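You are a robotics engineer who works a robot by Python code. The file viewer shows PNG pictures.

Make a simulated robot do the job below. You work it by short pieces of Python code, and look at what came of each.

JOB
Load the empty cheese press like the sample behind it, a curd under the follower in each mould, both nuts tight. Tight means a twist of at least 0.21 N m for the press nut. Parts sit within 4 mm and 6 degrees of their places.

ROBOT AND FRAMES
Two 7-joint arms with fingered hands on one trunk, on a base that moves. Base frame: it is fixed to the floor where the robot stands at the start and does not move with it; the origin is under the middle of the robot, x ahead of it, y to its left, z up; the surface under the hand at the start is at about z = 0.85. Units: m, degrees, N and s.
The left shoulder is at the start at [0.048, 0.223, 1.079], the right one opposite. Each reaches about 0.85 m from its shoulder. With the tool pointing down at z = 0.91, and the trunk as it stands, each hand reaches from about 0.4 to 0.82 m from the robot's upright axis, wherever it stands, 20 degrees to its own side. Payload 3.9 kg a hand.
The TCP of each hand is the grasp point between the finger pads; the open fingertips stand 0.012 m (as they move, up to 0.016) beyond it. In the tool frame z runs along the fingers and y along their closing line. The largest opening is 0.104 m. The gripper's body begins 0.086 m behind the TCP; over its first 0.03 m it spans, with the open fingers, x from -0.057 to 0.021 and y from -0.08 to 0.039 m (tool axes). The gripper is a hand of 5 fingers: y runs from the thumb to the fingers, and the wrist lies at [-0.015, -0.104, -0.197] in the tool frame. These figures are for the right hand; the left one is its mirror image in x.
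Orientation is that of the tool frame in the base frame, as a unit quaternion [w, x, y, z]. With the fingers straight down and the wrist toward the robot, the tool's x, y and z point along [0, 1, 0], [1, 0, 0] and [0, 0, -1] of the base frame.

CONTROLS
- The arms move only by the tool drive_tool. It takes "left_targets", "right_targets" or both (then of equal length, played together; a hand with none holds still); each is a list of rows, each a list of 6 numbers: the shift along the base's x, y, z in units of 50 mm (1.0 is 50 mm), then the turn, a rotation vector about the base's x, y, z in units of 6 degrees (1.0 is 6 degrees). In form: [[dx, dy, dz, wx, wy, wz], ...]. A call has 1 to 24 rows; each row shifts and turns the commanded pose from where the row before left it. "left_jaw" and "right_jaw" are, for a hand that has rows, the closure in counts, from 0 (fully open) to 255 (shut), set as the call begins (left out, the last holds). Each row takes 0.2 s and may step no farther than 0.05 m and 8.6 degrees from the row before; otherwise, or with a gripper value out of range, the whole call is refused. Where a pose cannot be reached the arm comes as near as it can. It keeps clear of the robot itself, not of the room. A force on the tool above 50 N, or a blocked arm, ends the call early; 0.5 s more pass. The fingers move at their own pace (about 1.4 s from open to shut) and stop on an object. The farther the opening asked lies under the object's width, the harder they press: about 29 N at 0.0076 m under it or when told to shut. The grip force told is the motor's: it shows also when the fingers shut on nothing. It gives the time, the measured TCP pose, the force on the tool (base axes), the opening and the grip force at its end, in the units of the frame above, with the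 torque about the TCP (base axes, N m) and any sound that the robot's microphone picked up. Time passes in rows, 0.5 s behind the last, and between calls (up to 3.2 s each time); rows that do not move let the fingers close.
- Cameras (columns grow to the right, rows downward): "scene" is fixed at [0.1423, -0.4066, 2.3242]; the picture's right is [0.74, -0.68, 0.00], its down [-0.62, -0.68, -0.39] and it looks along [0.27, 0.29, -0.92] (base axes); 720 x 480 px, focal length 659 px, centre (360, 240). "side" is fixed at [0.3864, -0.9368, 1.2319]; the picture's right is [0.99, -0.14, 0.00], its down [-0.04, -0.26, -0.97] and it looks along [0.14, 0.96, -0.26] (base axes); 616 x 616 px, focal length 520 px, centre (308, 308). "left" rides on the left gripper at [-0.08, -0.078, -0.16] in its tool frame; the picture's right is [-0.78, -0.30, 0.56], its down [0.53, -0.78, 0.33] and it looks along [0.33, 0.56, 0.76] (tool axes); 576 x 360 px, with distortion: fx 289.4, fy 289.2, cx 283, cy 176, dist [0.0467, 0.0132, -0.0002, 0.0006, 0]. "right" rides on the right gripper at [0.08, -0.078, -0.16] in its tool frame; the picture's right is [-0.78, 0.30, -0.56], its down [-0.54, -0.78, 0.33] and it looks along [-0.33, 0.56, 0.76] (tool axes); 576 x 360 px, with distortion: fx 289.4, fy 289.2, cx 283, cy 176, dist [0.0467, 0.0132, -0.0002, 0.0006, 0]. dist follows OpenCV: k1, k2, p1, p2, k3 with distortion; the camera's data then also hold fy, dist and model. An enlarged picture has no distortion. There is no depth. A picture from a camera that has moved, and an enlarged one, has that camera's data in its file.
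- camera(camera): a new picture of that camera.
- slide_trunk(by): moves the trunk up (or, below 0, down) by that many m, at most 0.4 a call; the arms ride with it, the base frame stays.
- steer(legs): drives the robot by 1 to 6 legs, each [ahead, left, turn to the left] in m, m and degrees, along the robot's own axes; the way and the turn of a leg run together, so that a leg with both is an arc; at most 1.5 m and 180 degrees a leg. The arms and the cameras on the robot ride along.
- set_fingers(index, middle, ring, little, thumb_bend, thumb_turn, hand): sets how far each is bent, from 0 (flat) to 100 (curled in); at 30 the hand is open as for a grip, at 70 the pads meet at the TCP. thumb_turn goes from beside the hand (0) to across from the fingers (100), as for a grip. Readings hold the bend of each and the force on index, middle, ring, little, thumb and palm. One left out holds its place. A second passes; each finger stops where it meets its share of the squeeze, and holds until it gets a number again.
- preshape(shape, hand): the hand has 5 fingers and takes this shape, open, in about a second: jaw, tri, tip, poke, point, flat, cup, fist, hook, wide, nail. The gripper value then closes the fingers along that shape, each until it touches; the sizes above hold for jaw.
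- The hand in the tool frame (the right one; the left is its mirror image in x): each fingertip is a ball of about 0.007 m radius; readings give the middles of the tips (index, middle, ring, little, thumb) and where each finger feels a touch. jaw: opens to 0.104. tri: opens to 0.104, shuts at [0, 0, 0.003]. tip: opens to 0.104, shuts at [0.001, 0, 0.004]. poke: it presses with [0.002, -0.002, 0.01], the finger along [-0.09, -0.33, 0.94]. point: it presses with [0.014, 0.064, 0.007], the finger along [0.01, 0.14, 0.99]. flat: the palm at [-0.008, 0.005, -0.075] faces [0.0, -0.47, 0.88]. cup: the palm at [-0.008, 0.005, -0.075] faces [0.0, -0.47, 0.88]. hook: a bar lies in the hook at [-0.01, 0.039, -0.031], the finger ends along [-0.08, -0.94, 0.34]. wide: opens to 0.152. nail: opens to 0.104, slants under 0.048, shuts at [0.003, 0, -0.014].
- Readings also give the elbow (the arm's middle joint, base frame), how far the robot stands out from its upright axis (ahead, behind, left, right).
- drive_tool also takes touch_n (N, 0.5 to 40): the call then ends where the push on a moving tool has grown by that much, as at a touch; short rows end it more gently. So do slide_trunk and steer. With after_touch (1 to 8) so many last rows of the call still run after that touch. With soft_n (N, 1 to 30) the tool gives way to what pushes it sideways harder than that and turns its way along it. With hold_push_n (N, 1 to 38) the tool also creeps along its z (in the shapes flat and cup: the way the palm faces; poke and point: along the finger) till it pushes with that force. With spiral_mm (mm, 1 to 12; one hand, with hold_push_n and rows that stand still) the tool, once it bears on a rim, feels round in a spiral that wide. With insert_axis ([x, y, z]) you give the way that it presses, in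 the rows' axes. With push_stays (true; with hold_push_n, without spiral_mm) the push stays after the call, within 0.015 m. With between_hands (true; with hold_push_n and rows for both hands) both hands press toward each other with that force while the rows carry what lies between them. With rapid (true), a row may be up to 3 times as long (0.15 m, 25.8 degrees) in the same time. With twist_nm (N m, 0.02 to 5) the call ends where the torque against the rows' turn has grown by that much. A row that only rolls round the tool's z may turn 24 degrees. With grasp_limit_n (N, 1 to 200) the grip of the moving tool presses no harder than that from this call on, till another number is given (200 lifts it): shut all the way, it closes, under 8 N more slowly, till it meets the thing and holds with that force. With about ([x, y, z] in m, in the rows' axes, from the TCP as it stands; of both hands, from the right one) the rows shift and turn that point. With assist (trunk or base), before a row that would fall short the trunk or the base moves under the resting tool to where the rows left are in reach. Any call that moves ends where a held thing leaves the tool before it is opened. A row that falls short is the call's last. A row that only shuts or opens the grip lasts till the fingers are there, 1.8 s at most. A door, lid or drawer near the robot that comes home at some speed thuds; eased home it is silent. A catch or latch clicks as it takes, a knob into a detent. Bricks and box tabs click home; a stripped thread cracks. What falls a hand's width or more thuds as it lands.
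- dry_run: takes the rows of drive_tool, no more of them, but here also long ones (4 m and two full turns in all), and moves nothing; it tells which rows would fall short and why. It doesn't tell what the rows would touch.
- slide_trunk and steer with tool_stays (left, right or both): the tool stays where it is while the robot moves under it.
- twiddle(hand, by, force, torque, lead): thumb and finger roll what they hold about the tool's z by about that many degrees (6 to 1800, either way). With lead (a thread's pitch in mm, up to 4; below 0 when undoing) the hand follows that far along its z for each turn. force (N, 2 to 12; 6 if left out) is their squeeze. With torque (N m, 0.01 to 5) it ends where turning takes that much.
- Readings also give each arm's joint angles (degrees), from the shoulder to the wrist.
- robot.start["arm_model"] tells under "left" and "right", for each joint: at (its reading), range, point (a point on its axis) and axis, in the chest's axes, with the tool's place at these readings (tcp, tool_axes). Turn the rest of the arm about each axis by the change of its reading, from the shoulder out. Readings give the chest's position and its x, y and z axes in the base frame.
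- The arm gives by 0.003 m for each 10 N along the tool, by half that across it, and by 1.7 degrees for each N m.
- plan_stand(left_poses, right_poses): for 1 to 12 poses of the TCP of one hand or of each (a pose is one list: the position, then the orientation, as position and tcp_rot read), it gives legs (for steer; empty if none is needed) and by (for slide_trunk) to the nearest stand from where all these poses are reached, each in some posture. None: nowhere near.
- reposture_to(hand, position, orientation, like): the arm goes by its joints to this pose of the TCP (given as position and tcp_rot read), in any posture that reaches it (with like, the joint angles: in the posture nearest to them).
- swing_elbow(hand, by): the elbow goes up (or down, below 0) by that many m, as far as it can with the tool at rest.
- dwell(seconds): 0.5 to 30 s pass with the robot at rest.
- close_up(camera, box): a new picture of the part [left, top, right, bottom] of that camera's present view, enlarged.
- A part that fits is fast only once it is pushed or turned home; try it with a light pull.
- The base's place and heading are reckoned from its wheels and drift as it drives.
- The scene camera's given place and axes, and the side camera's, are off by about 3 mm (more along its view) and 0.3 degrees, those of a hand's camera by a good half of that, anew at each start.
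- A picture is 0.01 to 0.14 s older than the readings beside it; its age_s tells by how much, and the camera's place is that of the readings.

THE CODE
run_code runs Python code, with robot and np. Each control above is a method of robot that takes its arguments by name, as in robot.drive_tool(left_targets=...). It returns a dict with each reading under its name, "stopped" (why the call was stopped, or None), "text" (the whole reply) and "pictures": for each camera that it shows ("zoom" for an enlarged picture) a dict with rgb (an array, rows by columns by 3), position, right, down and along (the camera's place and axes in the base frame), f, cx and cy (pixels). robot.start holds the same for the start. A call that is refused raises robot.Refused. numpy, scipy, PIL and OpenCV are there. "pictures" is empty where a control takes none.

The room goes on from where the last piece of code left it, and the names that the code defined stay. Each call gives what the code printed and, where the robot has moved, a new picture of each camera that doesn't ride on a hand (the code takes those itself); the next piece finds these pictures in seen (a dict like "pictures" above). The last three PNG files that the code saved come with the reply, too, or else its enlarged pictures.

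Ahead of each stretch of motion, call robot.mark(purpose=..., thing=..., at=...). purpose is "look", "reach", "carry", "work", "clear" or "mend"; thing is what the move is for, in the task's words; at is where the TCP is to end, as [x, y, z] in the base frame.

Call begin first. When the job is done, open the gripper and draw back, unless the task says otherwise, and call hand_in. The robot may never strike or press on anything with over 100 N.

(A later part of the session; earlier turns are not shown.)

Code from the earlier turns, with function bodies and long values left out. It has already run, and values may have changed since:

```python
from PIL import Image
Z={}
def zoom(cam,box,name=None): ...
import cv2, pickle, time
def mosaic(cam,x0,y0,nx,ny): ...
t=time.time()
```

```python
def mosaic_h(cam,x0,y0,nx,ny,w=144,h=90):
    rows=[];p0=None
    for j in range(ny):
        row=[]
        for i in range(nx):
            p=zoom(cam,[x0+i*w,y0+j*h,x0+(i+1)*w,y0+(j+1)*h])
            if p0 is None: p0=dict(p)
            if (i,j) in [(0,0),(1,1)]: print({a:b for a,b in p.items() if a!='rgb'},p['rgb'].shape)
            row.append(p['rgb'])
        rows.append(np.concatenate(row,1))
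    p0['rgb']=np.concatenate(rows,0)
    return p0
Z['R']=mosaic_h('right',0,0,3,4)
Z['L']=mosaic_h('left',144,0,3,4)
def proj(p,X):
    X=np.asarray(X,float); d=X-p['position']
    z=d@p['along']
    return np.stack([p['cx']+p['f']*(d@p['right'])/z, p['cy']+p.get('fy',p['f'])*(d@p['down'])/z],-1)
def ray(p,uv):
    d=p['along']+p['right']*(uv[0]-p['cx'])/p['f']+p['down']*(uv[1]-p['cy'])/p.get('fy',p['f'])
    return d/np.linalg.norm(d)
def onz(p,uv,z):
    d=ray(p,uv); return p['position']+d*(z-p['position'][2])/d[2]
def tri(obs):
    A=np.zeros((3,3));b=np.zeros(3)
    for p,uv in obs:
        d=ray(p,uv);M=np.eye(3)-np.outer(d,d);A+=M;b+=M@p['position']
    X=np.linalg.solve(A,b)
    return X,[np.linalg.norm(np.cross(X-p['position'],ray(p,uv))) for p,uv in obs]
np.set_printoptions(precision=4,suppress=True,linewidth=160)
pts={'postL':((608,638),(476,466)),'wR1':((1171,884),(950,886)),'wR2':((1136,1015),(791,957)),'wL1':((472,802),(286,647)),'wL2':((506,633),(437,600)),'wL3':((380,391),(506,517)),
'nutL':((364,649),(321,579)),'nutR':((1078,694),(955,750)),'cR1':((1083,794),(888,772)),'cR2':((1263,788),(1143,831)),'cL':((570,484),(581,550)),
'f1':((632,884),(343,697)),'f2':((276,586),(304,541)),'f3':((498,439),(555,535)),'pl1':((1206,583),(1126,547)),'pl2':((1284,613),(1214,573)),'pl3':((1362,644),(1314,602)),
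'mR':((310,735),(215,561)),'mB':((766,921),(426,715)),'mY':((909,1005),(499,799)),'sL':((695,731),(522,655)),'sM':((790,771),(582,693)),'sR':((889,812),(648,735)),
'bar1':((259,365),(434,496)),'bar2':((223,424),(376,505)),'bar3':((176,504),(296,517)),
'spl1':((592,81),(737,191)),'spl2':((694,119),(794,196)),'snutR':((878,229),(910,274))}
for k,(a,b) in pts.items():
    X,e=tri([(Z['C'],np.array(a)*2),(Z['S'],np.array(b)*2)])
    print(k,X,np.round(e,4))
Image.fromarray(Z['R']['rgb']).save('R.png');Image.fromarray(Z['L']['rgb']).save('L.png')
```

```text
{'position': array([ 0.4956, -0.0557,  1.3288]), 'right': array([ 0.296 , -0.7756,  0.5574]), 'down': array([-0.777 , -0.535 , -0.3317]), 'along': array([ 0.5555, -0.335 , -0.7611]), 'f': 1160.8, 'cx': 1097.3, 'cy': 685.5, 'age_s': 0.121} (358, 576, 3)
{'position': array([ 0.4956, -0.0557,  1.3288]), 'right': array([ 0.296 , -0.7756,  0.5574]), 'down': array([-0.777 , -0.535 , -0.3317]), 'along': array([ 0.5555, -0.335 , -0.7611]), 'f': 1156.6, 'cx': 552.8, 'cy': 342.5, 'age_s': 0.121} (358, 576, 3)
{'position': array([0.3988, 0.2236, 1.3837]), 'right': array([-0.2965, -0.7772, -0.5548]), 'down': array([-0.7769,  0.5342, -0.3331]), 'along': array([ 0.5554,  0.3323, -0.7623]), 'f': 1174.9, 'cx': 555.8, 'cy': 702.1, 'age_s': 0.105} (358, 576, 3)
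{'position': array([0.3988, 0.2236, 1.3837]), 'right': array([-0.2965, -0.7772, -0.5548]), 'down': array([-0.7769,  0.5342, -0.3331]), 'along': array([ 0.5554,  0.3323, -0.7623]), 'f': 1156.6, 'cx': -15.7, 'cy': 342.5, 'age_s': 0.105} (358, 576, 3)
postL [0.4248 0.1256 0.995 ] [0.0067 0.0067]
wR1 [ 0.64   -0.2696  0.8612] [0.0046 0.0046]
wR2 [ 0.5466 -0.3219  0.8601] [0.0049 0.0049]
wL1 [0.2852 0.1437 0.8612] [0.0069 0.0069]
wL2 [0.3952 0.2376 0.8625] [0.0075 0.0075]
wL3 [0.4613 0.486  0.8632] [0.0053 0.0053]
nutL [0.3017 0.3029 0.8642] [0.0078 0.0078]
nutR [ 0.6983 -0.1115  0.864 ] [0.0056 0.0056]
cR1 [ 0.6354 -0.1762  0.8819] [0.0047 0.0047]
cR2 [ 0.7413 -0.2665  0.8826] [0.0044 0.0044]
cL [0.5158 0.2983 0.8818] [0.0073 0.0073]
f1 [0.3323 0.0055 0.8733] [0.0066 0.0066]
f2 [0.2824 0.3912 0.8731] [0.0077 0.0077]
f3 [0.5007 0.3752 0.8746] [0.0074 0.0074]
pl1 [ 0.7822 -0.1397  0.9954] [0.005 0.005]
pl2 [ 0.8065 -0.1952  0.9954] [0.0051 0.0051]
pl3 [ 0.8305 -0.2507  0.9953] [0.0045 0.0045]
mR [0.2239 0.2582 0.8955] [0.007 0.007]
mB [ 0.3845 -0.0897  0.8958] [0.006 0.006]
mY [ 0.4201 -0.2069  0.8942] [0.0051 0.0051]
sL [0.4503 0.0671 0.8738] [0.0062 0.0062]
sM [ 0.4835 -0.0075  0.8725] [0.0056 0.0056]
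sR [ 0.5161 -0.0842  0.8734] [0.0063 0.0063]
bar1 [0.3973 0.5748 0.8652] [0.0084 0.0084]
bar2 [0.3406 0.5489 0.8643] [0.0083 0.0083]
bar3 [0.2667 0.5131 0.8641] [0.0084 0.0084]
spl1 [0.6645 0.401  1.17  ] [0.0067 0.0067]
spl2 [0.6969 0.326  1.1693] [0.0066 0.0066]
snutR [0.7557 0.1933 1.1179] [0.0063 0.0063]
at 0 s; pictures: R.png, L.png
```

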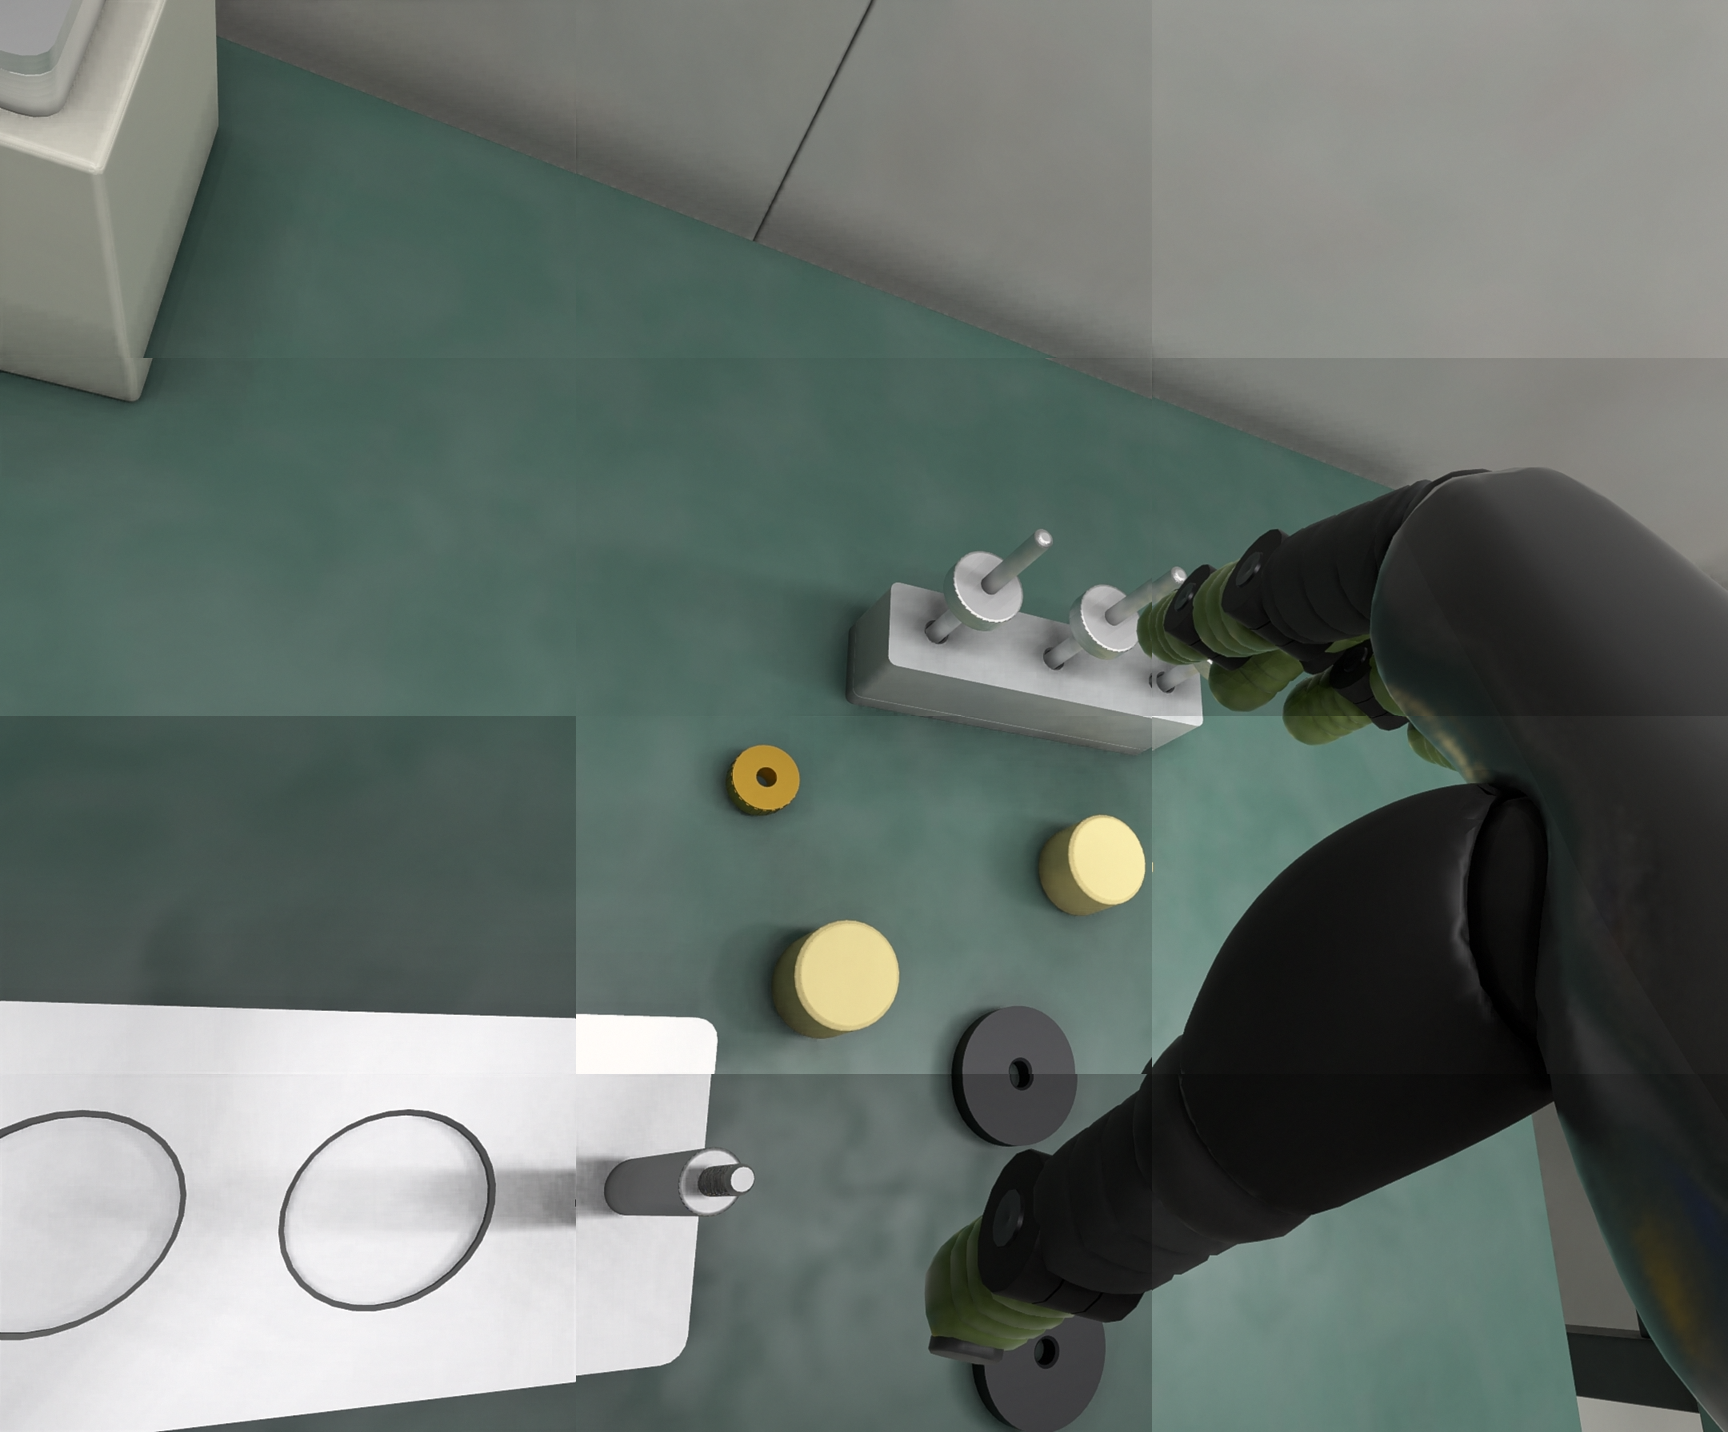

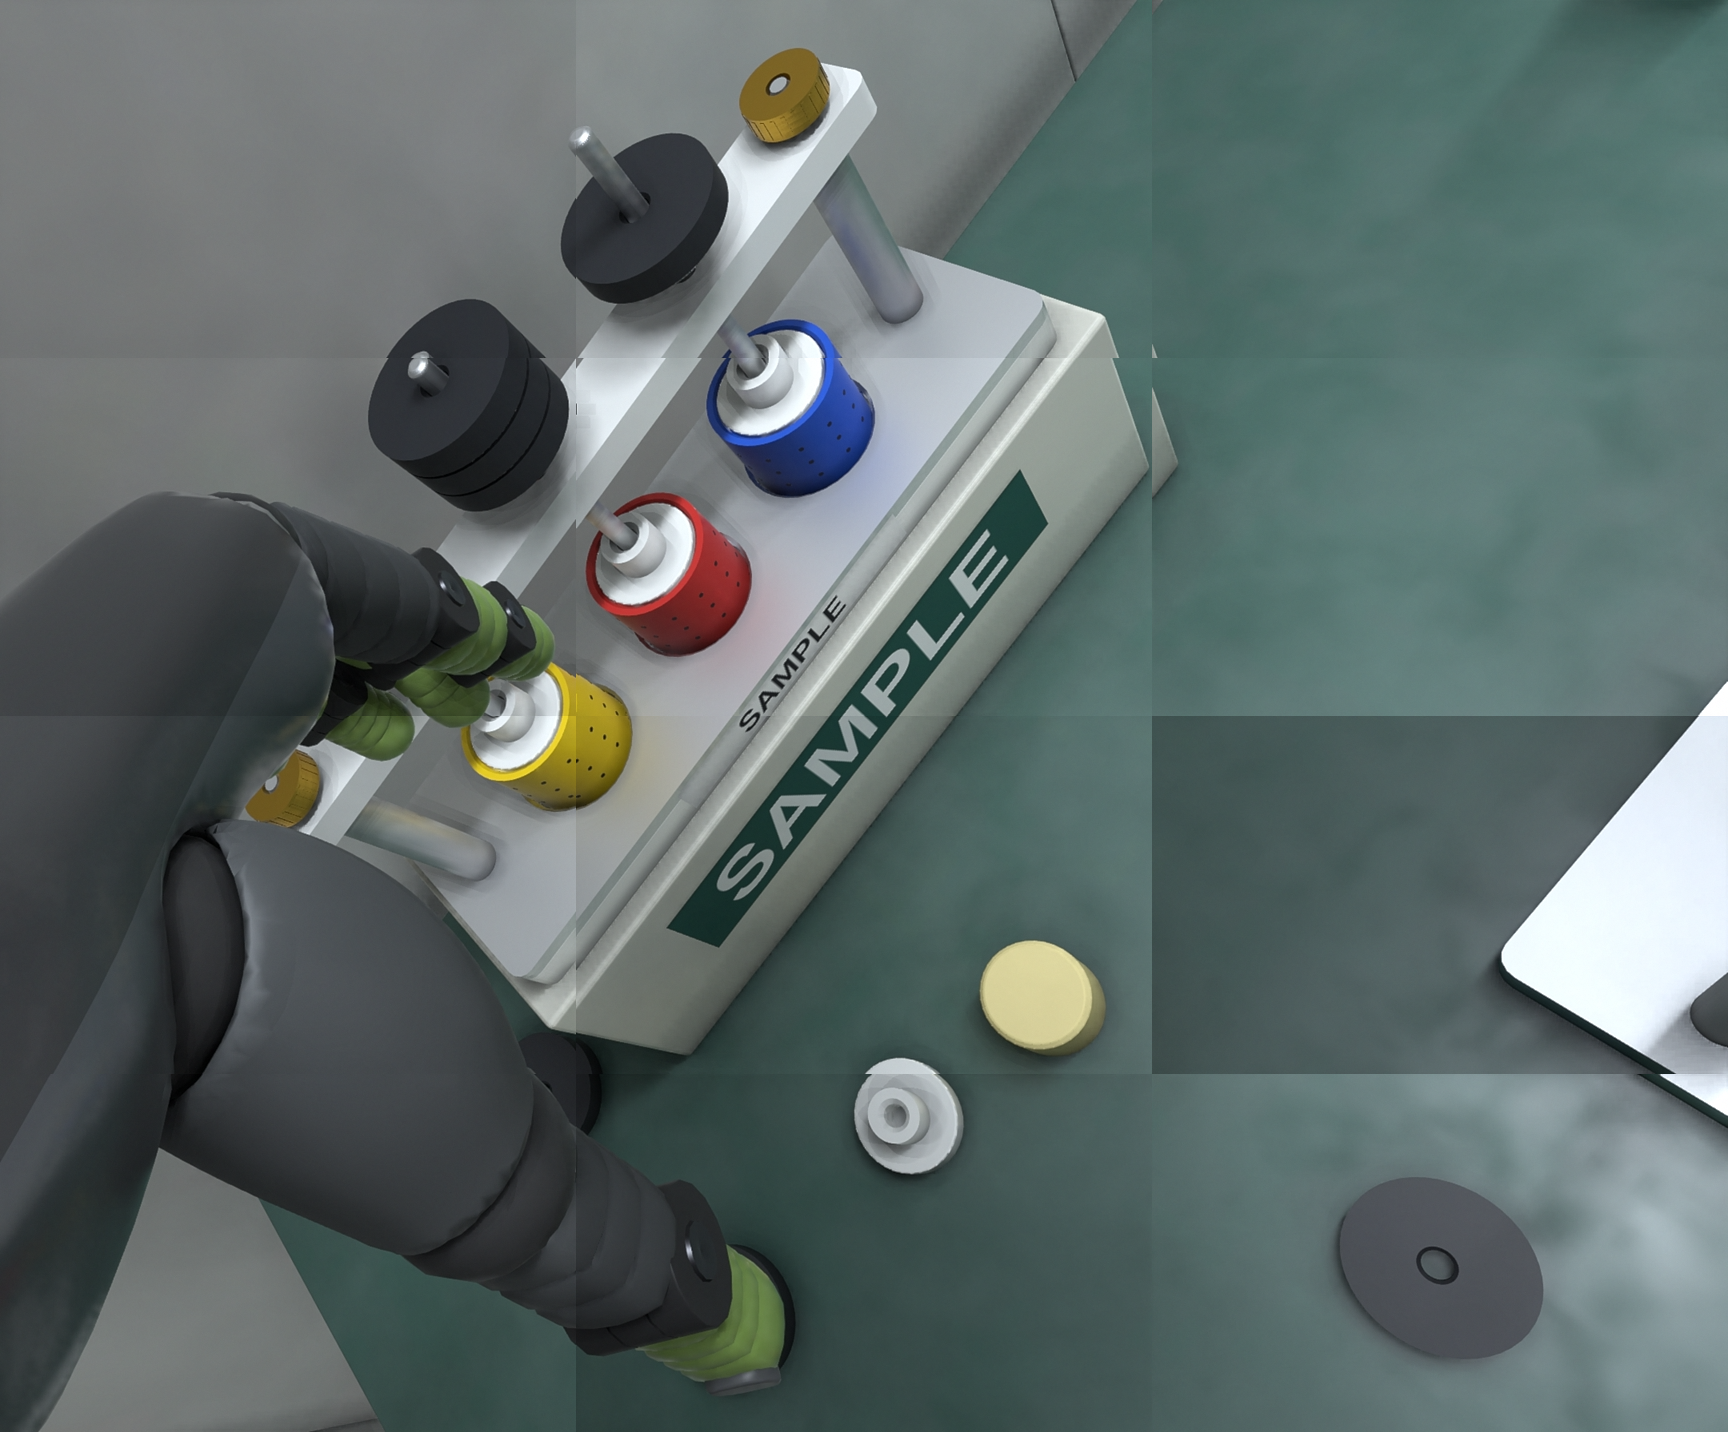

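```python
from scipy import ndimage, optimize
from scipy.spatial.transform import Rotation as Rot
def hmosaic(cam,boxes,F=1400,rng=None):
    tiles=[zoom(cam,b) for b in boxes]
    lo=np.min([[-t['cx']/t['f'],-t['cy']/t['f']] for t in tiles],0)
    hi=np.max([[(t['rgb'].shape[1]-t['cx'])/t['f'],(t['rgb'].shape[0]-t['cy'])/t['f']] for t in tiles],0)
    W,H=((hi-lo)*F).astype(int); cx,cy=-lo*F
    acc=np.zeros((H,W,3));wt=np.zeros((H,W))
    for t in tiles:
        s=F/t['f']
        # pixel i has its centre at i+0.5
        M=np.array([[s,0,cx-0.5+s*(0.5-t['cx'])],[0,s,cy-0.5+s*(0.5-t['cy'])]])
        h,w=t['rgb'].shape[:2]
        m=np.minimum(np.minimum(np.arange(w)+1,w-np.arange(w))[None,:],np.minimum(np.arange(h)+1,h-np.arange(h))[:,None]).astype(np.float32)
        mw=cv2.warpAffine(m,M,(W,H))
        acc+=cv2.warpAffine(t['rgb'].astype(np.float32),M,(W,H),borderMode=cv2.BORDER_REPLICATE)*mw[...,None];wt+=mw
    p=dict(tiles[0]);p.update(rgb=(acc/np.maximum(wt,1e-6)[...,None]).astype(np.uint8),f=F,cx=cx,cy=cy)
    return p
def grid(x0,y0,x1,y1,w=128,h=80,ov=0.85):
    xs=np.linspace(x0,x1-w,max(1,int(np.ceil((x1-x0-w)/(w*ov)))+1)).astype(int)
    ys=np.linspace(y0,y1-h,max(1,int(np.ceil((y1-y0-h)/(h*ov)))+1)).astype(int)
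    return [[int(x),int(y),int(x+w),int(y+h)] for y in ys for x in xs]
Z['R']=hmosaic('right',grid(0,80,340,360))
Z['L']=hmosaic('left',grid(200,0,576,360))
def sample(p,X):
    uv=proj(p,X)-0.5
    sh=uv.shape[:-1]
    u=uv[...,0].reshape(sh[0],-1).astype(np.float32);v=uv[...,1].reshape(sh[0],-1).astype(np.float32)
    return cv2.remap(p['rgb'].astype(np.float32) if 'f32' not in p else p['f32'],u,v,cv2.INTER_CUBIC,borderMode=cv2.BORDER_REPLICATE).reshape(sh+(3,))
def ortho(p,c,half,n=300):
    # top view: up = +x, left = +y
    s=np.linspace(half,-half,n)
    X=np.stack([c[0]+s[:,None]+0*s[None,:],c[1]+0*s[:,None]+s[None,:],np.full((n,n),c[2])],-1)
    return np.clip(sample(p,X),0,255).astype(np.uint8)
def fitc(p,c,r,srch=0.0015,arc=None,fixr=False,iters=3):
    p=dict(p);p['f32']=p['rgb'].astype(np.float32)
    c=np.array(c,float)
    th=np.radians(np.linspace(0,360,120,endpoint=False) if arc is None else np.linspace(arc[0],arc[1],90))
    u=np.stack([np.cos(th),np.sin(th),0*th],-1)
    for it in range(iters):
        sr=srch*[1,0.7,0.5,0.5,0.5][it]
        rr=r+np.linspace(-sr,sr,61)
        I=sample(p,c+u[:,None,:]*rr[None,:,None])
        g=np.linalg.norm(ndimage.gaussian_filter1d(I,2,axis=1,order=1),axis=2)
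        g=ndimage.gaussian_filter1d(g,1,axis=0)
        k=g[:,2:-2].argmax(1)+2; w=g[np.arange(len(th)),k]; w=np.clip(w/np.median(w),0,1.3)
        E=c[:2]+u[:,:2]*rr[k][:,None]
        f=lambda q:w*(np.linalg.norm(E-q[:2],axis=1)-(r if fixr else q[2]))*1000
        s=optimize.least_squares(f,[c[0],c[1],r],loss='cauchy',f_scale=0.15,x_scale=1e-3)
        c[:2]=s.x[:2]
        if not fixr:r=s.x[2]
    return c,r,np.median(np.abs(s.fun))
def sheet(ims,labels,name,nc=6):
    h,w=ims[0].shape[:2];nr=-(-len(ims)//nc)
    S=np.zeros((nr*h,nc*w,3),np.uint8)
    for i,(im,l) in enumerate(zip(ims,labels)):
        im=np.ascontiguousarray(im);cv2.putText(im,l,(3,14),0,0.5,(255,0,255),1,cv2.LINE_AA)
        S[i//nc*h:(i//nc+1)*h,i%nc*w:(i%nc+1)*w]=im
    Image.fromarray(S).save(name)
def vis(p,c,r,n=240,m=1.5):
    im=np.ascontiguousarray(ortho(p,c,r*m,n))
    im=np.clip(255*(im/255.)**0.75,0,255).astype(np.uint8)
    for a in np.radians(np.arange(0,360,10)):
        cv2.circle(im,(int(round((n-1)/2+(n-1)/2/m*np.cos(a))),int(round((n-1)/2+(n-1)/2/m*np.sin(a)))),1,(255,0,255),-1)
    cv2.drawMarker(im,(n//2,n//2),(255,0,255),0,7)
    return im
Image.fromarray(Z['R']['rgb']).save('R.png');Image.fromarray(Z['L']['rgb']).save('L.png')
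print(Z['R']['rgb'].shape,Z['L']['rgb'].shape)
```

```text
(1339, 1606, 3) (1716, 1770, 3)
at 0 s; pictures: R.png, L.png
```

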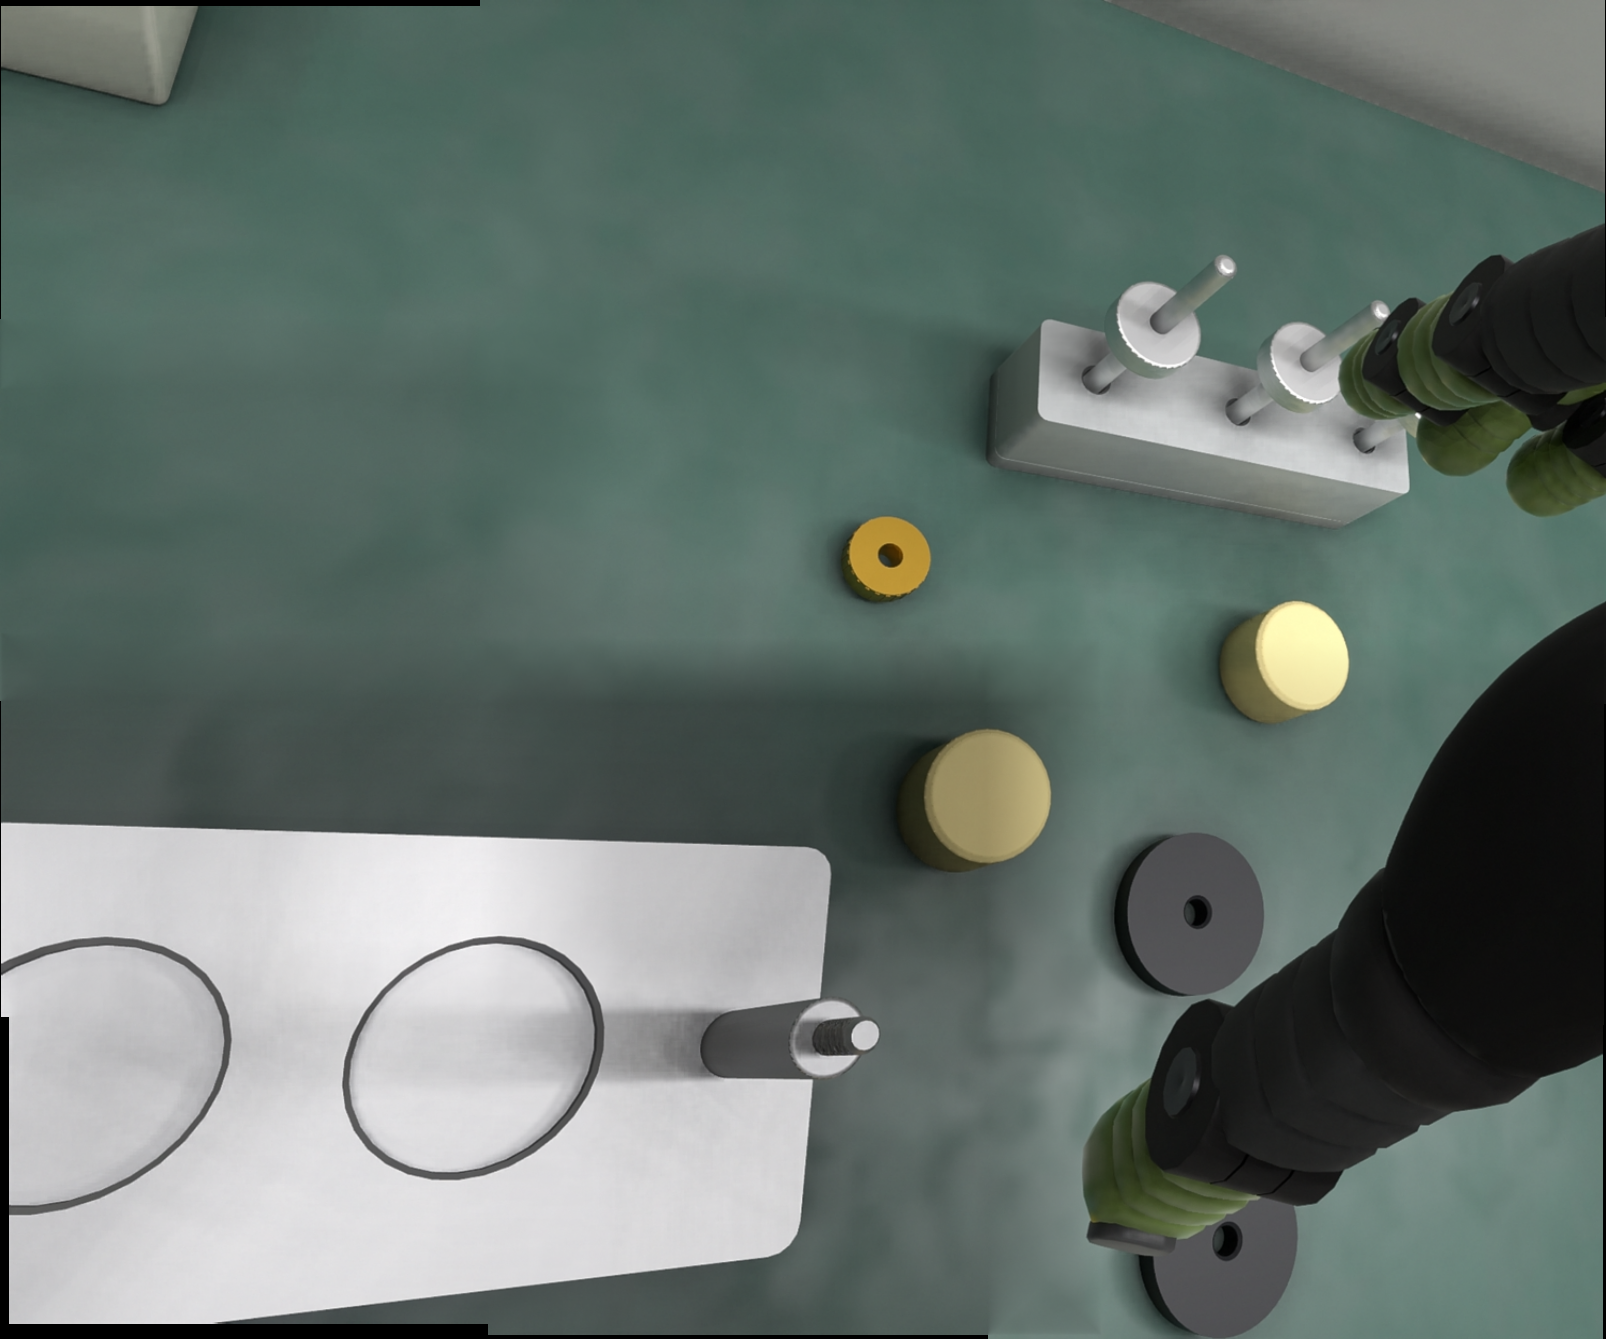

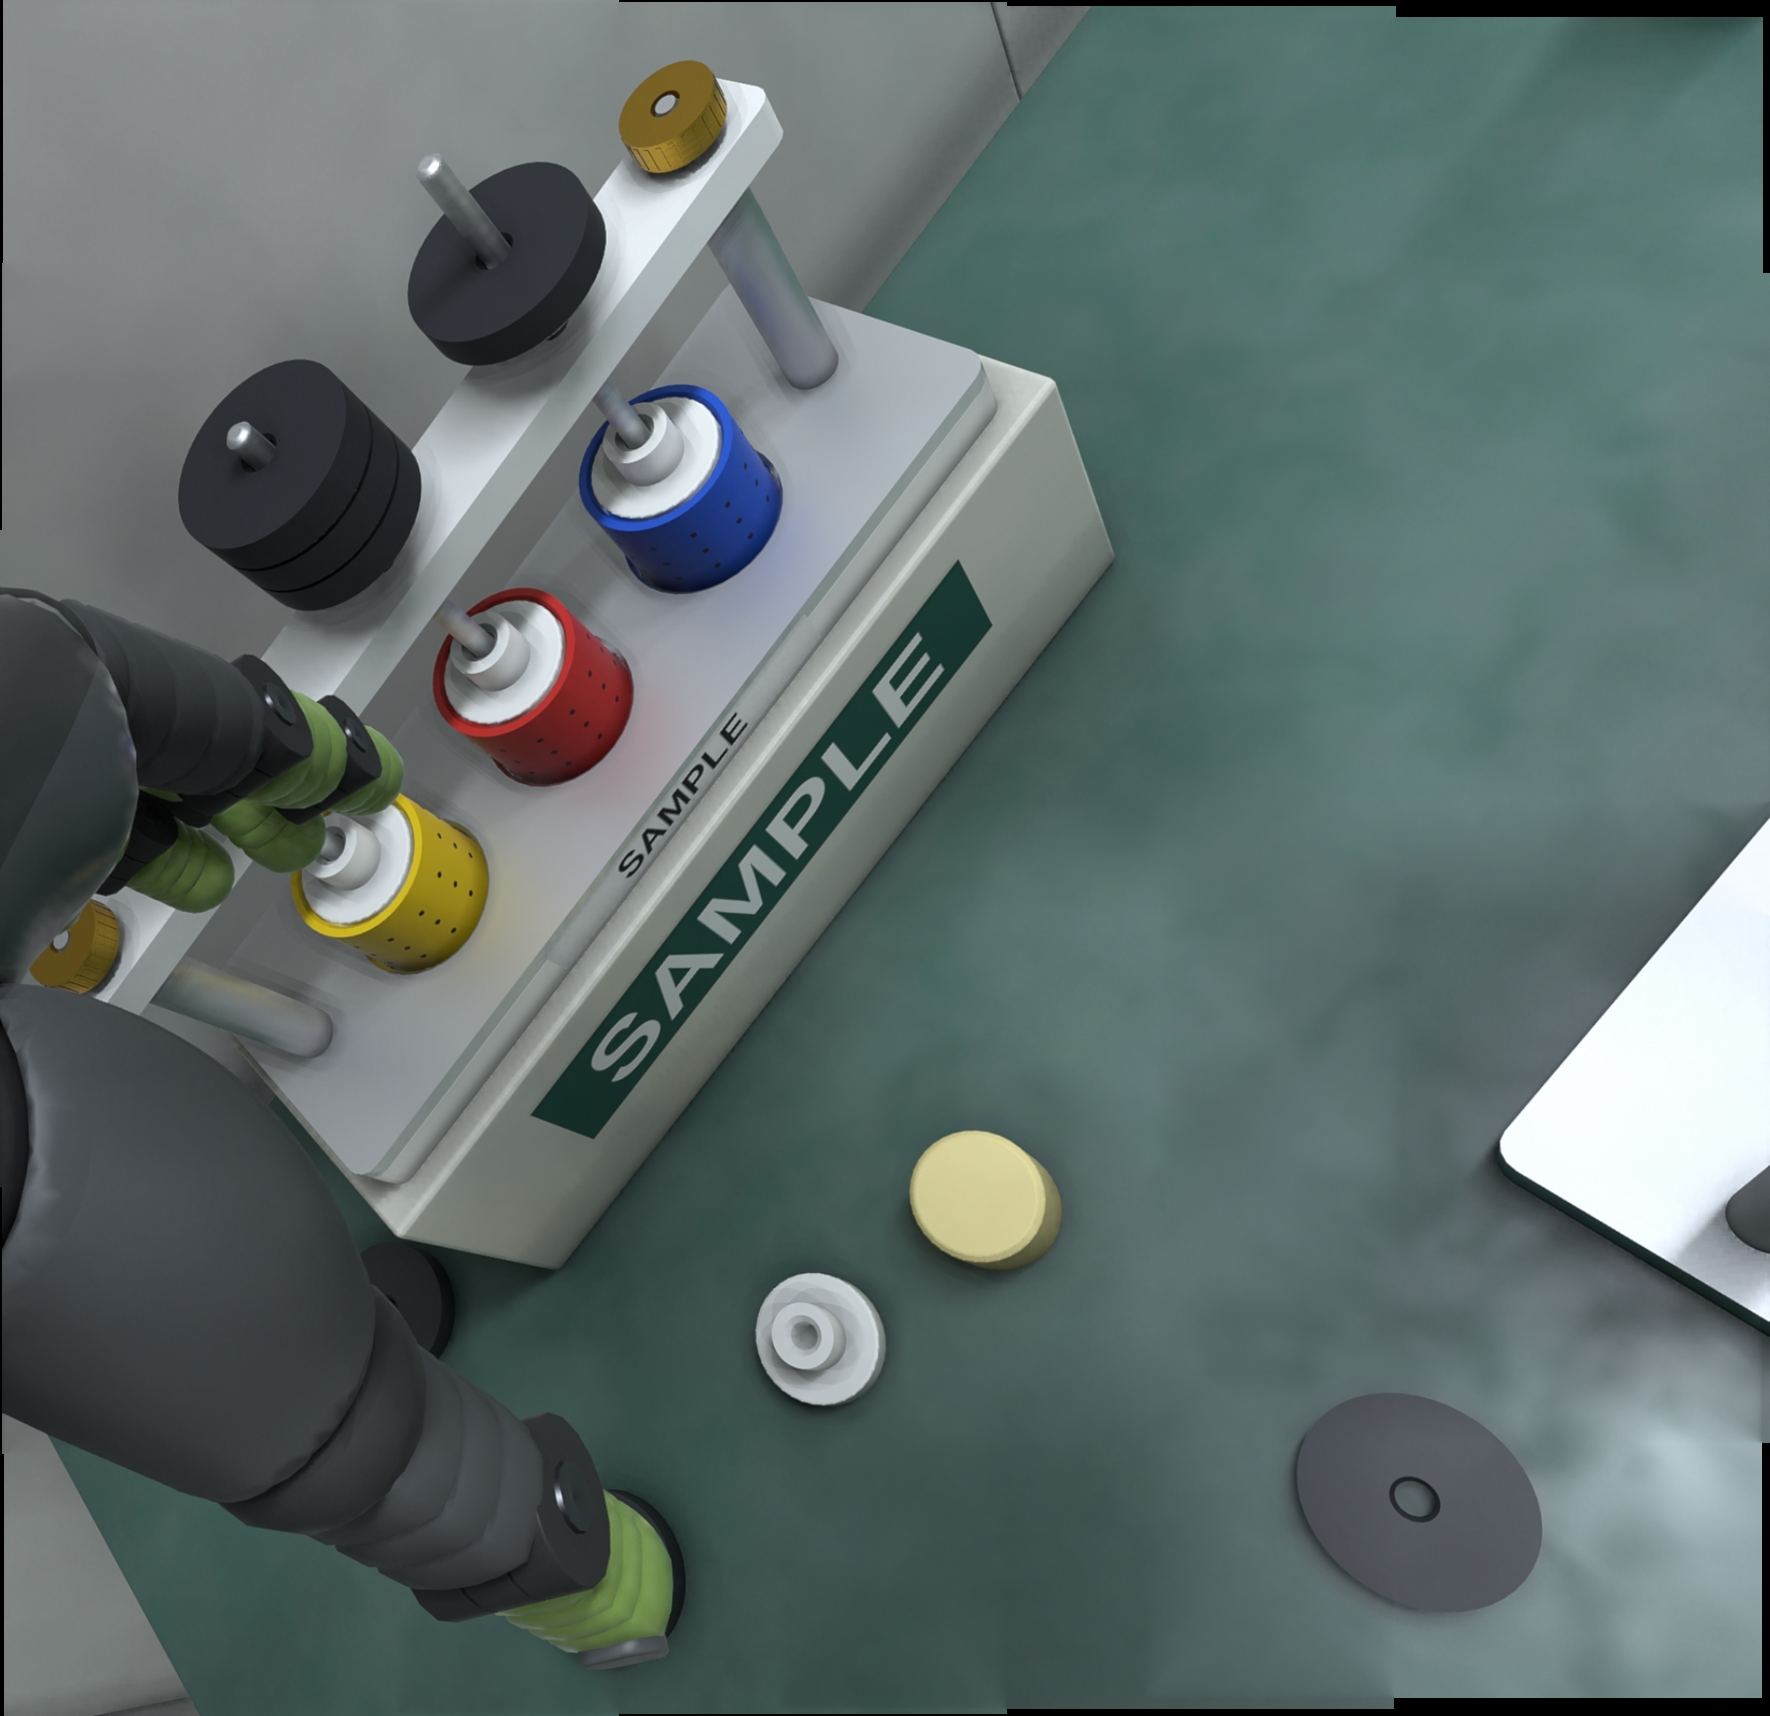

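```python
pick={k:{'C':np.array(a)*2.,'S':np.array(b)*2.} for k,(a,b) in pts.items()}
for k,uv in {'wR1':(1197,912),'wR2':(1227,1240),'nutR':(890,555),'cR1':(988,795),'cR2':(1302,655),'pl1':(1226,265),'pl2':(1381,311),'sR':(478,1053)}.items(): pick[k]['R']=np.array(uv,float)
for k,uv in {'wL2':(1415,1499),'cL':(977,1195),'f3':(804,1335),'snutR':(665,104),'spl2':(238,434)}.items(): pick[k]['L']=np.array(uv,float)
pick['postR']={'S':np.array([710,565])*2.,'R':np.array([865,1034.])}
pick['spl3']={'C':np.array([799,156])*2.,'L':np.array([429,166.])}
pick['snutL']={'C':np.array([524,99])*2.,'L':np.array([60,939.]),'S':np.array([696,246.5])*2}
spec={'w':(0.862,0.030),'nut':(0.864,0.015),'c':(0.881,0.0205),'f':(0.873,0.0105),'m':(0.895,0.0272),'s':(0.873,0.030),'snut':(1.118,0.015)}
ims=[];lab=[];fit={}
for k,d in pick.items():
    t='snut' if k.startswith('snut') else 'nut' if k.startswith('nut') else None if k[:3] in('spl','pos','bar') or k[:2]=='pl' else k[0]
    if t is None: continue
    z,r=spec[t]
    for cam,uv in d.items():
        p=Z[cam];c0=onz(p,uv,z)
        c,rr,e=fitc(p,c0,r,0.002)
        fit[k,cam]=(proj(p,c),rr,e)
        ims.append(vis(p,c,rr,200));lab.append(f'{k} {cam} {rr*1000:.1f} {e:.2f}')
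sheet(ims[:32],lab[:32],'a.png',8);sheet(ims[32:],lab[32:],'b.png',8)
```

```text
at 0 s; pictures: a.png, b.png
```

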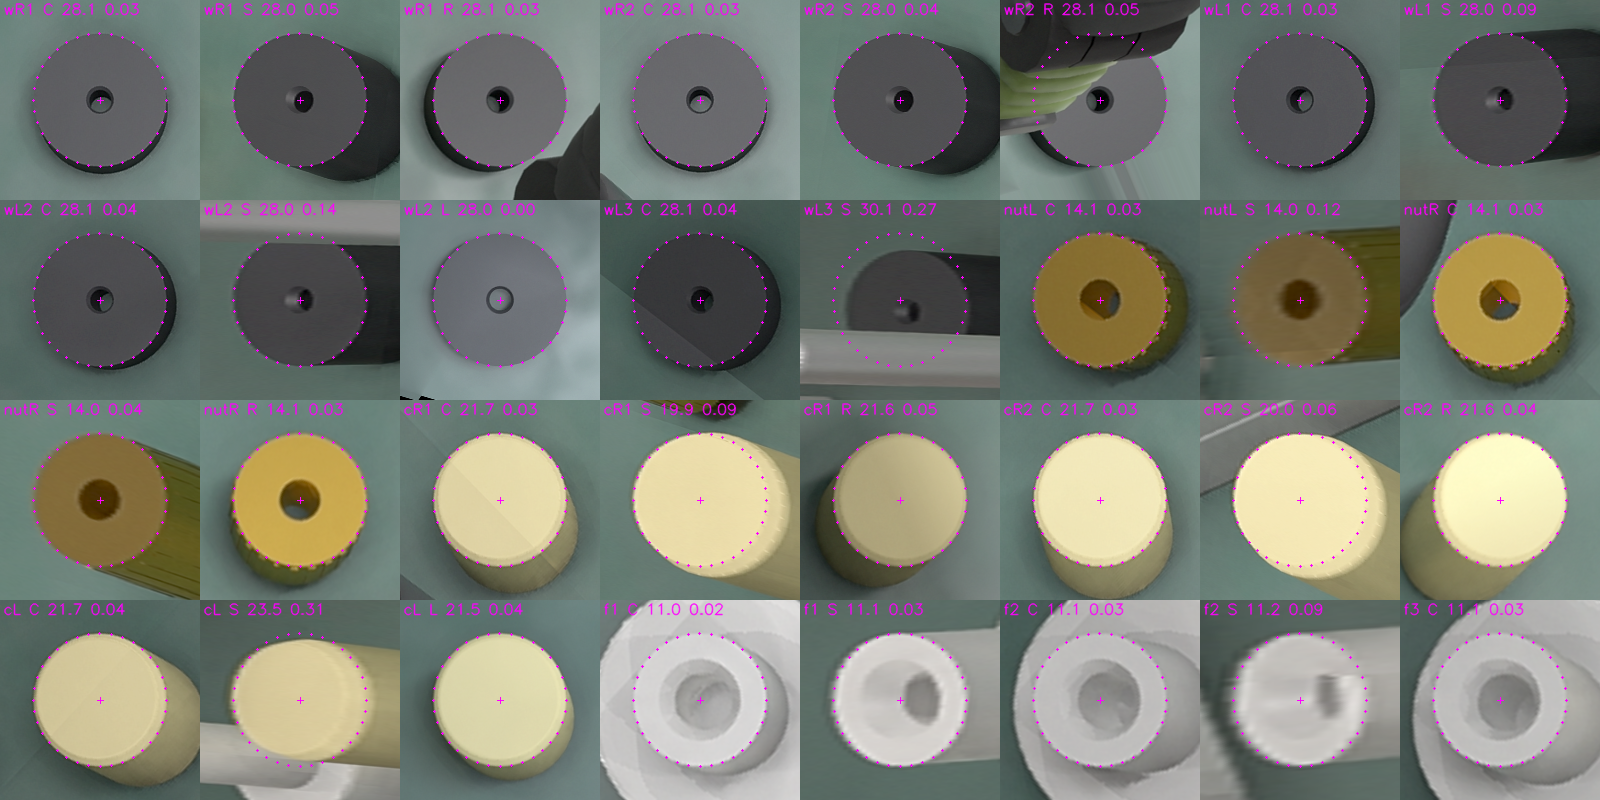

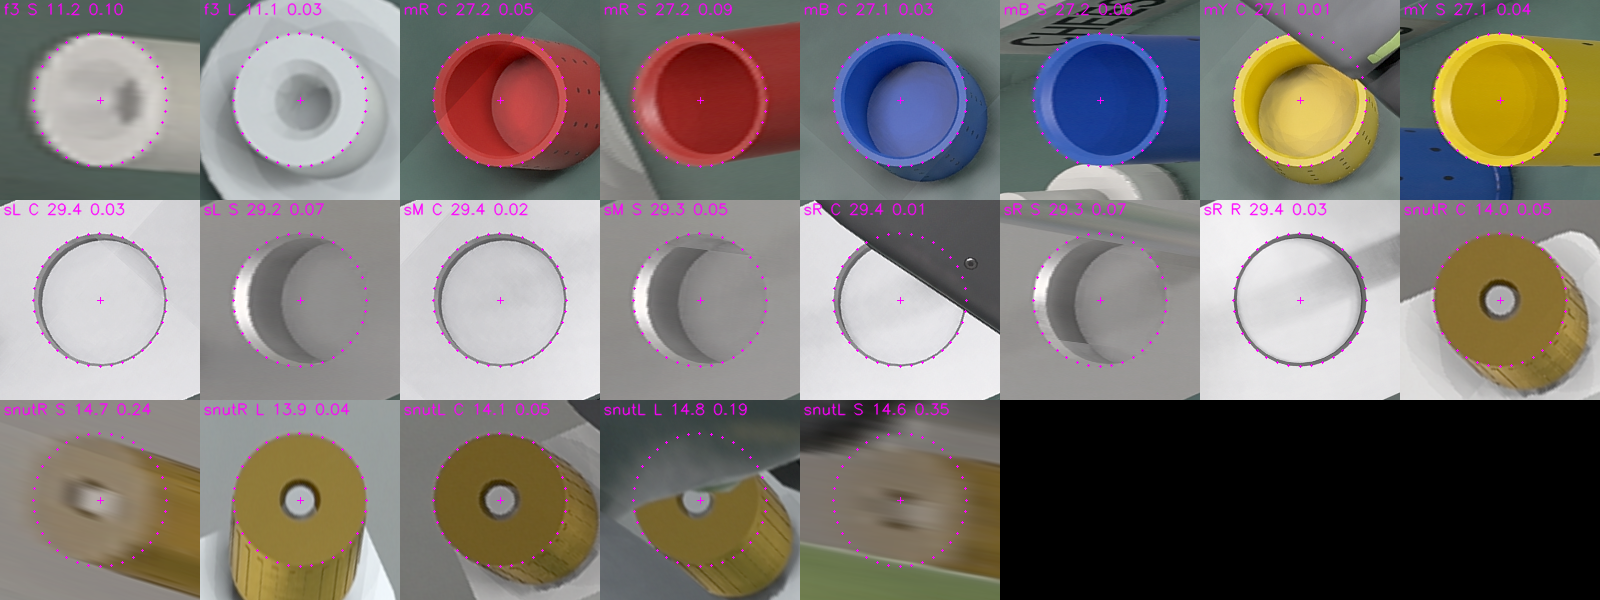

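```python
OBS=[] # (point, picture key, uv, sigma px)
bad={('wL3','S'),('cR1','S'),('cR2','S'),('cL','S'),('snutL','L'),('snutL','S'),('snutR','S')}
for k,d in pick.items():
    for cam,uv in d.items():
        if (k,cam) in fit and (k,cam) not in bad: OBS.append((k,cam,fit[k,cam][0],0.4))
        elif k[0]!='c': OBS.append((k,cam,uv,3.0))
CAMOF={'C':'scene','S':'side','L':'left','R':'right'}
GROUP={}
for k in pick:
    for g in ['wR','wL']:
        if k.startswith(g):GROUP[k]='w'
    for g in ['nut','snut','pl','bar','post','spl']:
        if k.startswith(g):GROUP[k]=g
    if k in('cR1','cR2','cL'):GROUP[k]='c'
    if k in('f1','f2','f3'):GROUP[k]='f'
    if k in('mR','mB','mY'):GROUP[k]='m'
    if k in('sL','sM','sR'):GROUP[k]='s'
def corr(p,e,e2=None):
    R=np.stack([p['right'],p['down'],p['along']],1)
    U,_,Vt=np.linalg.svd(R);R=U@Vt
    q=dict(p);q['position']=p['position']+R@e[:3];R2=R@Rot.from_rotvec(e[3:]).as_matrix()
    if e2 is not None:
        q['position']=q['position']+e2[:3];R2=Rot.from_rotvec(e2[3:]).as_matrix()@R2
    q['right'],q['down'],q['along']=R2.T
    return q
KNOWN={} # point -> (xyz, sigma)
ERR={c:np.zeros(6) for c in ['scene','side','left','right']}
PT={}
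def BA(verbose=True):
    global ERR,PT,GZ,PERR
    names=sorted({o[0] for o in OBS});pics=sorted({o[1] for o in OBS if CAMOF[o[1]] in('left','right')})
    groups=sorted({GROUP[n] for n in names if n in GROUP});cams=list(ERR)
    X0=[]
    for n in names:
        ob=[(Z[o[1]],o[2]) for o in OBS if o[0]==n]
        X0.append(PT[n] if n in PT else KNOWN[n][0] if n in KNOWN else tri(ob)[0] if len(ob)>1 else onz(*ob[0],0.87))
    X0=np.array(X0)
    g0=[np.mean([X0[i,2] for i,n in enumerate(names) if GROUP.get(n)==g]) for g in groups]
    x0=np.r_[np.concatenate([ERR[c] for c in cams]),np.zeros(6*len(pics)),X0.ravel(),g0]
    lite={k:{a:b for a,b in Z[k].items() if a!='rgb'} for k in {o[1] for o in OBS}}
    def un(x):
        E={c:x[6*i:6*i+6] for i,c in enumerate(cams)};o=24
        P={c:x[o+6*i:o+6*i+6] for i,c in enumerate(pics)};o+=6*len(pics)
        X=dict(zip(names,x[o:o+3*len(names)].reshape(-1,3)));o+=3*len(names)
        return E,P,X,dict(zip(groups,x[o:]))
    by={k:[o for o in OBS if o[1]==k] for k in lite}
    def f(x,det=False):
        E,P,X,G=un(x);r=[];D=[]
        for k,os_ in by.items():
            q=corr(lite[k],E[CAMOF[k]],P.get(k))
            d=proj(q,np.array([X[o[0]] for o in os_]))-np.array([o[2] for o in os_])
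            r.append((d/np.array([o[3] for o in os_])[:,None]).ravel())
            if det: D+=[(o[0],k,dd,o[3]) for o,dd in zip(os_,d)]
        if det:return D
        for c in cams:
            s=1 if c in('scene','side') else 0.55
            r.append(E[c]/(s*np.array([.003,.003,.005]+[np.radians(.3)]*3)))
        for k in pics:r.append(P[k]/np.array([.0003]*3+[np.radians(.1)]*3))
        r.append([(X[n][2]-G[GROUP[n]])/0.0001 for n in names if n in GROUP])
        for n,(v,s) in KNOWN.items():
            if n in X:r.append((X[n]-v)/s)
        return np.concatenate(r)
    s=optimize.least_squares(f,x0,x_scale=1e-3,loss='soft_l1',f_scale=2.5)
    ERR,PERR,PT,GZ=un(s.x)
    if verbose:
        cov=np.sqrt(np.diag(np.linalg.inv(s.jac.T@s.jac)));sE,_,sX,_=un(cov)
        for c in cams:print(c,np.round(ERR[c][:3]*1000,1),np.round(np.degrees(ERR[c][3:]),2),'+-',np.round(sE[c][:3]*1000,1),np.round(np.degrees(sE[c][3:]),2))
        for k in pics:print(k,np.round(PERR[k][:3]*1000,2),np.round(np.degrees(PERR[k][3:]),2))
        for n in names:print(n,PT[n],np.round(sX[n]*1000,1))
        print([(a,b,np.round(d,1)) for a,b,d,sg in f(s.x,True) if np.linalg.norm(d)>2.5*sg])
def cal(k): return corr(Z[k],ERR[CAMOF[k]],PERR.get(k))
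BA()
```

```text
scene [ 1.4  0.7 -0.6] [-0.35 -0.23 -0.18] +- [2.1 2.2 3.5] [0.09 0.08 0.1 ]
side [-0.4 -1.4 -0.9] [-0.04  0.14  0.15] +- [1.9 1.9 2.9] [0.03 0.1  0.04]
left [-0.6 -0.8  0.6] [-0.01 -0.02 -0.11] +- [1.3 1.4 1.7] [0.13 0.13 0.11]
right [-1.   0.8  0. ] [-0.07 -0.01  0.07] +- [1.4 1.3 1.6] [0.12 0.12 0.11]
L [0.03 0.   0.01] [-0.01 -0.02  0.03]
R [-0.03  0.01 -0.03] [ 0.01  0.01 -0.03]
bar1 [0.3924 0.5692 0.865 ] [2.2 3.1 2.5]
bar2 [0.3358 0.5429 0.865 ] [2.1 3.  2.5]
bar3 [0.2622 0.5073 0.865 ] [2.1 2.9 2.5]
cL [0.5109 0.2936 0.8807] [1.7 1.8 2.2]
cR1 [ 0.6311 -0.1808  0.8807] [1.6 1.5 2.2]
cR2 [ 0.7362 -0.2712  0.8807] [1.8 1.7 2.2]
f1 [0.3278 0.0004 0.8748] [1.5 1.4 2.2]
f2 [0.2778 0.3857 0.8748] [1.8 2.1 2.2]
f3 [0.4958 0.3702 0.8748] [1.8 2.  2.2]
mB [ 0.3796 -0.095   0.8968] [1.4 1.4 2.2]
mR [0.2193 0.2533 0.8968] [1.7 1.8 2.2]
mY [ 0.4158 -0.2138  0.8968] [1.4 1.5 2.2]
nutL [0.2971 0.2981 0.8647] [1.7 1.9 2.2]
nutR [ 0.6929 -0.1172  0.8647] [1.7 1.5 2.2]
pl1 [ 0.7768 -0.1446  0.9955] [1.9 1.7 2. ]
pl2 [ 0.8008 -0.1999  0.9955] [2.  1.7 2. ]
pl3 [ 0.8249 -0.2552  0.9955] [2.1 1.9 2. ]
postL [0.4206 0.1206 0.9958] [1.7 1.9 2. ]
postR [ 0.537  -0.1462  0.9958] [1.5 1.5 2. ]
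sL [0.4458 0.062  0.8738] [1.5 1.5 2.2]
sM [ 0.4787 -0.0131  0.8738] [1.5 1.4 2.2]
sR [ 0.5115 -0.0883  0.8738] [1.5 1.4 2.2]
snutL [0.6346 0.4536 1.1171] [1.9 2.1 1.8]
snutR [0.7509 0.1879 1.1171] [1.9 1.6 1.8]
spl1 [0.6603 0.3964 1.1682] [2.1 2.3 1.8]
spl2 [0.6926 0.3208 1.1682] [2.1 1.9 1.8]
spl3 [0.7259 0.2458 1.1682] [2.2 1.7 1.8]
wL1 [0.2807 0.1383 0.8627] [1.6 1.6 2.2]
wL2 [0.3905 0.2319 0.8627] [1.6 1.7 2.2]
wL3 [0.4539 0.4805 0.8627] [1.9 2.3 2.2]
wR1 [ 0.6344 -0.2748  0.8627] [1.6 1.6 2.2]
wR2 [ 0.5417 -0.327   0.8627] [1.5 1.7 2.2]
[('wL3', 'S', array([-10.2,   3. ]))]
at 0 s; pictures: none, as the robot has not moved
```

```python
def elev(p,c,z0,z1,half,s=8000):
    d=np.array(c[:2])-p['position'][:2];d/=np.linalg.norm(d);e=np.array([d[1],-d[0],0])
    a=np.linspace(-half,half,int(2*half*s));z=np.linspace(z1,z0,int((z1-z0)*s))
    X=np.array([c[0],c[1],0])+a[None,:,None]*e+z[:,None,None]*np.array([0,0,1.])
    im=np.ascontiguousarray(np.clip(255*(np.clip(sample(p,X),0,255)/255)**0.8,0,255).astype(np.uint8))
    for zz in np.arange(np.ceil(z0*200)/200,z1,0.005):
        y=int(round((z1-zz)*s));big=abs(zz*100-round(zz*100))<1e-6
        cv2.line(im,(0,y),(14 if big else 7,y),(255,0,255),1)
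        cv2.line(im,(im.shape[1]//2-2,y),(im.shape[1]//2+2,y),(255,0,255),1)
        if big:cv2.putText(im,f'{zz*1000:.0f}',(16,y+4),0,0.4,(255,0,255),1)
    for aa in np.arange(-0.03,0.031,0.005):
        x=int(round((aa+half)*s));cv2.line(im,(x,0),(x,10),(255,0,255),1)
    return im
S=cal('S')
ims=[elev(S,PT['postR'],0.84,1.01,0.035,6000),elev(S,PT['pl3'],0.84,1.01,0.035,6000),elev(S,PT['spl3'],0.99,1.16,0.035,6000),elev(S,PT['snutR'],0.96,1.13,0.035,6000)]
Image.fromarray(np.concatenate([i[:1018] for i in ims],1)).save('a.png')
ims=[elev(S,PT[k],0.835,0.91,0.035,6000) for k in ['mY','cR2','f1','nutR','wR2','sR','bar3','f2']]
sheet(ims,['']*8,'b.png',4)
C=cal('C')
c,r,e=fitc(C,onz(C,np.array([454,267])*2,0.8627),0.028,0.002);print('wL4',c,r,e);PT['wL4']=c
Image.fromarray(np.concatenate([ortho(C,[0.28,0.5,0.865],0.16,900),ortho(C,[0.58,0.48,0.8507],0.12,900)],1)).save('c.png')
```

```text
wL4 [0.5787 0.5362 0.8627] 0.028013132416782955 0.0454168617701579
at 0 s; pictures: a.png, b.png, c.png
```

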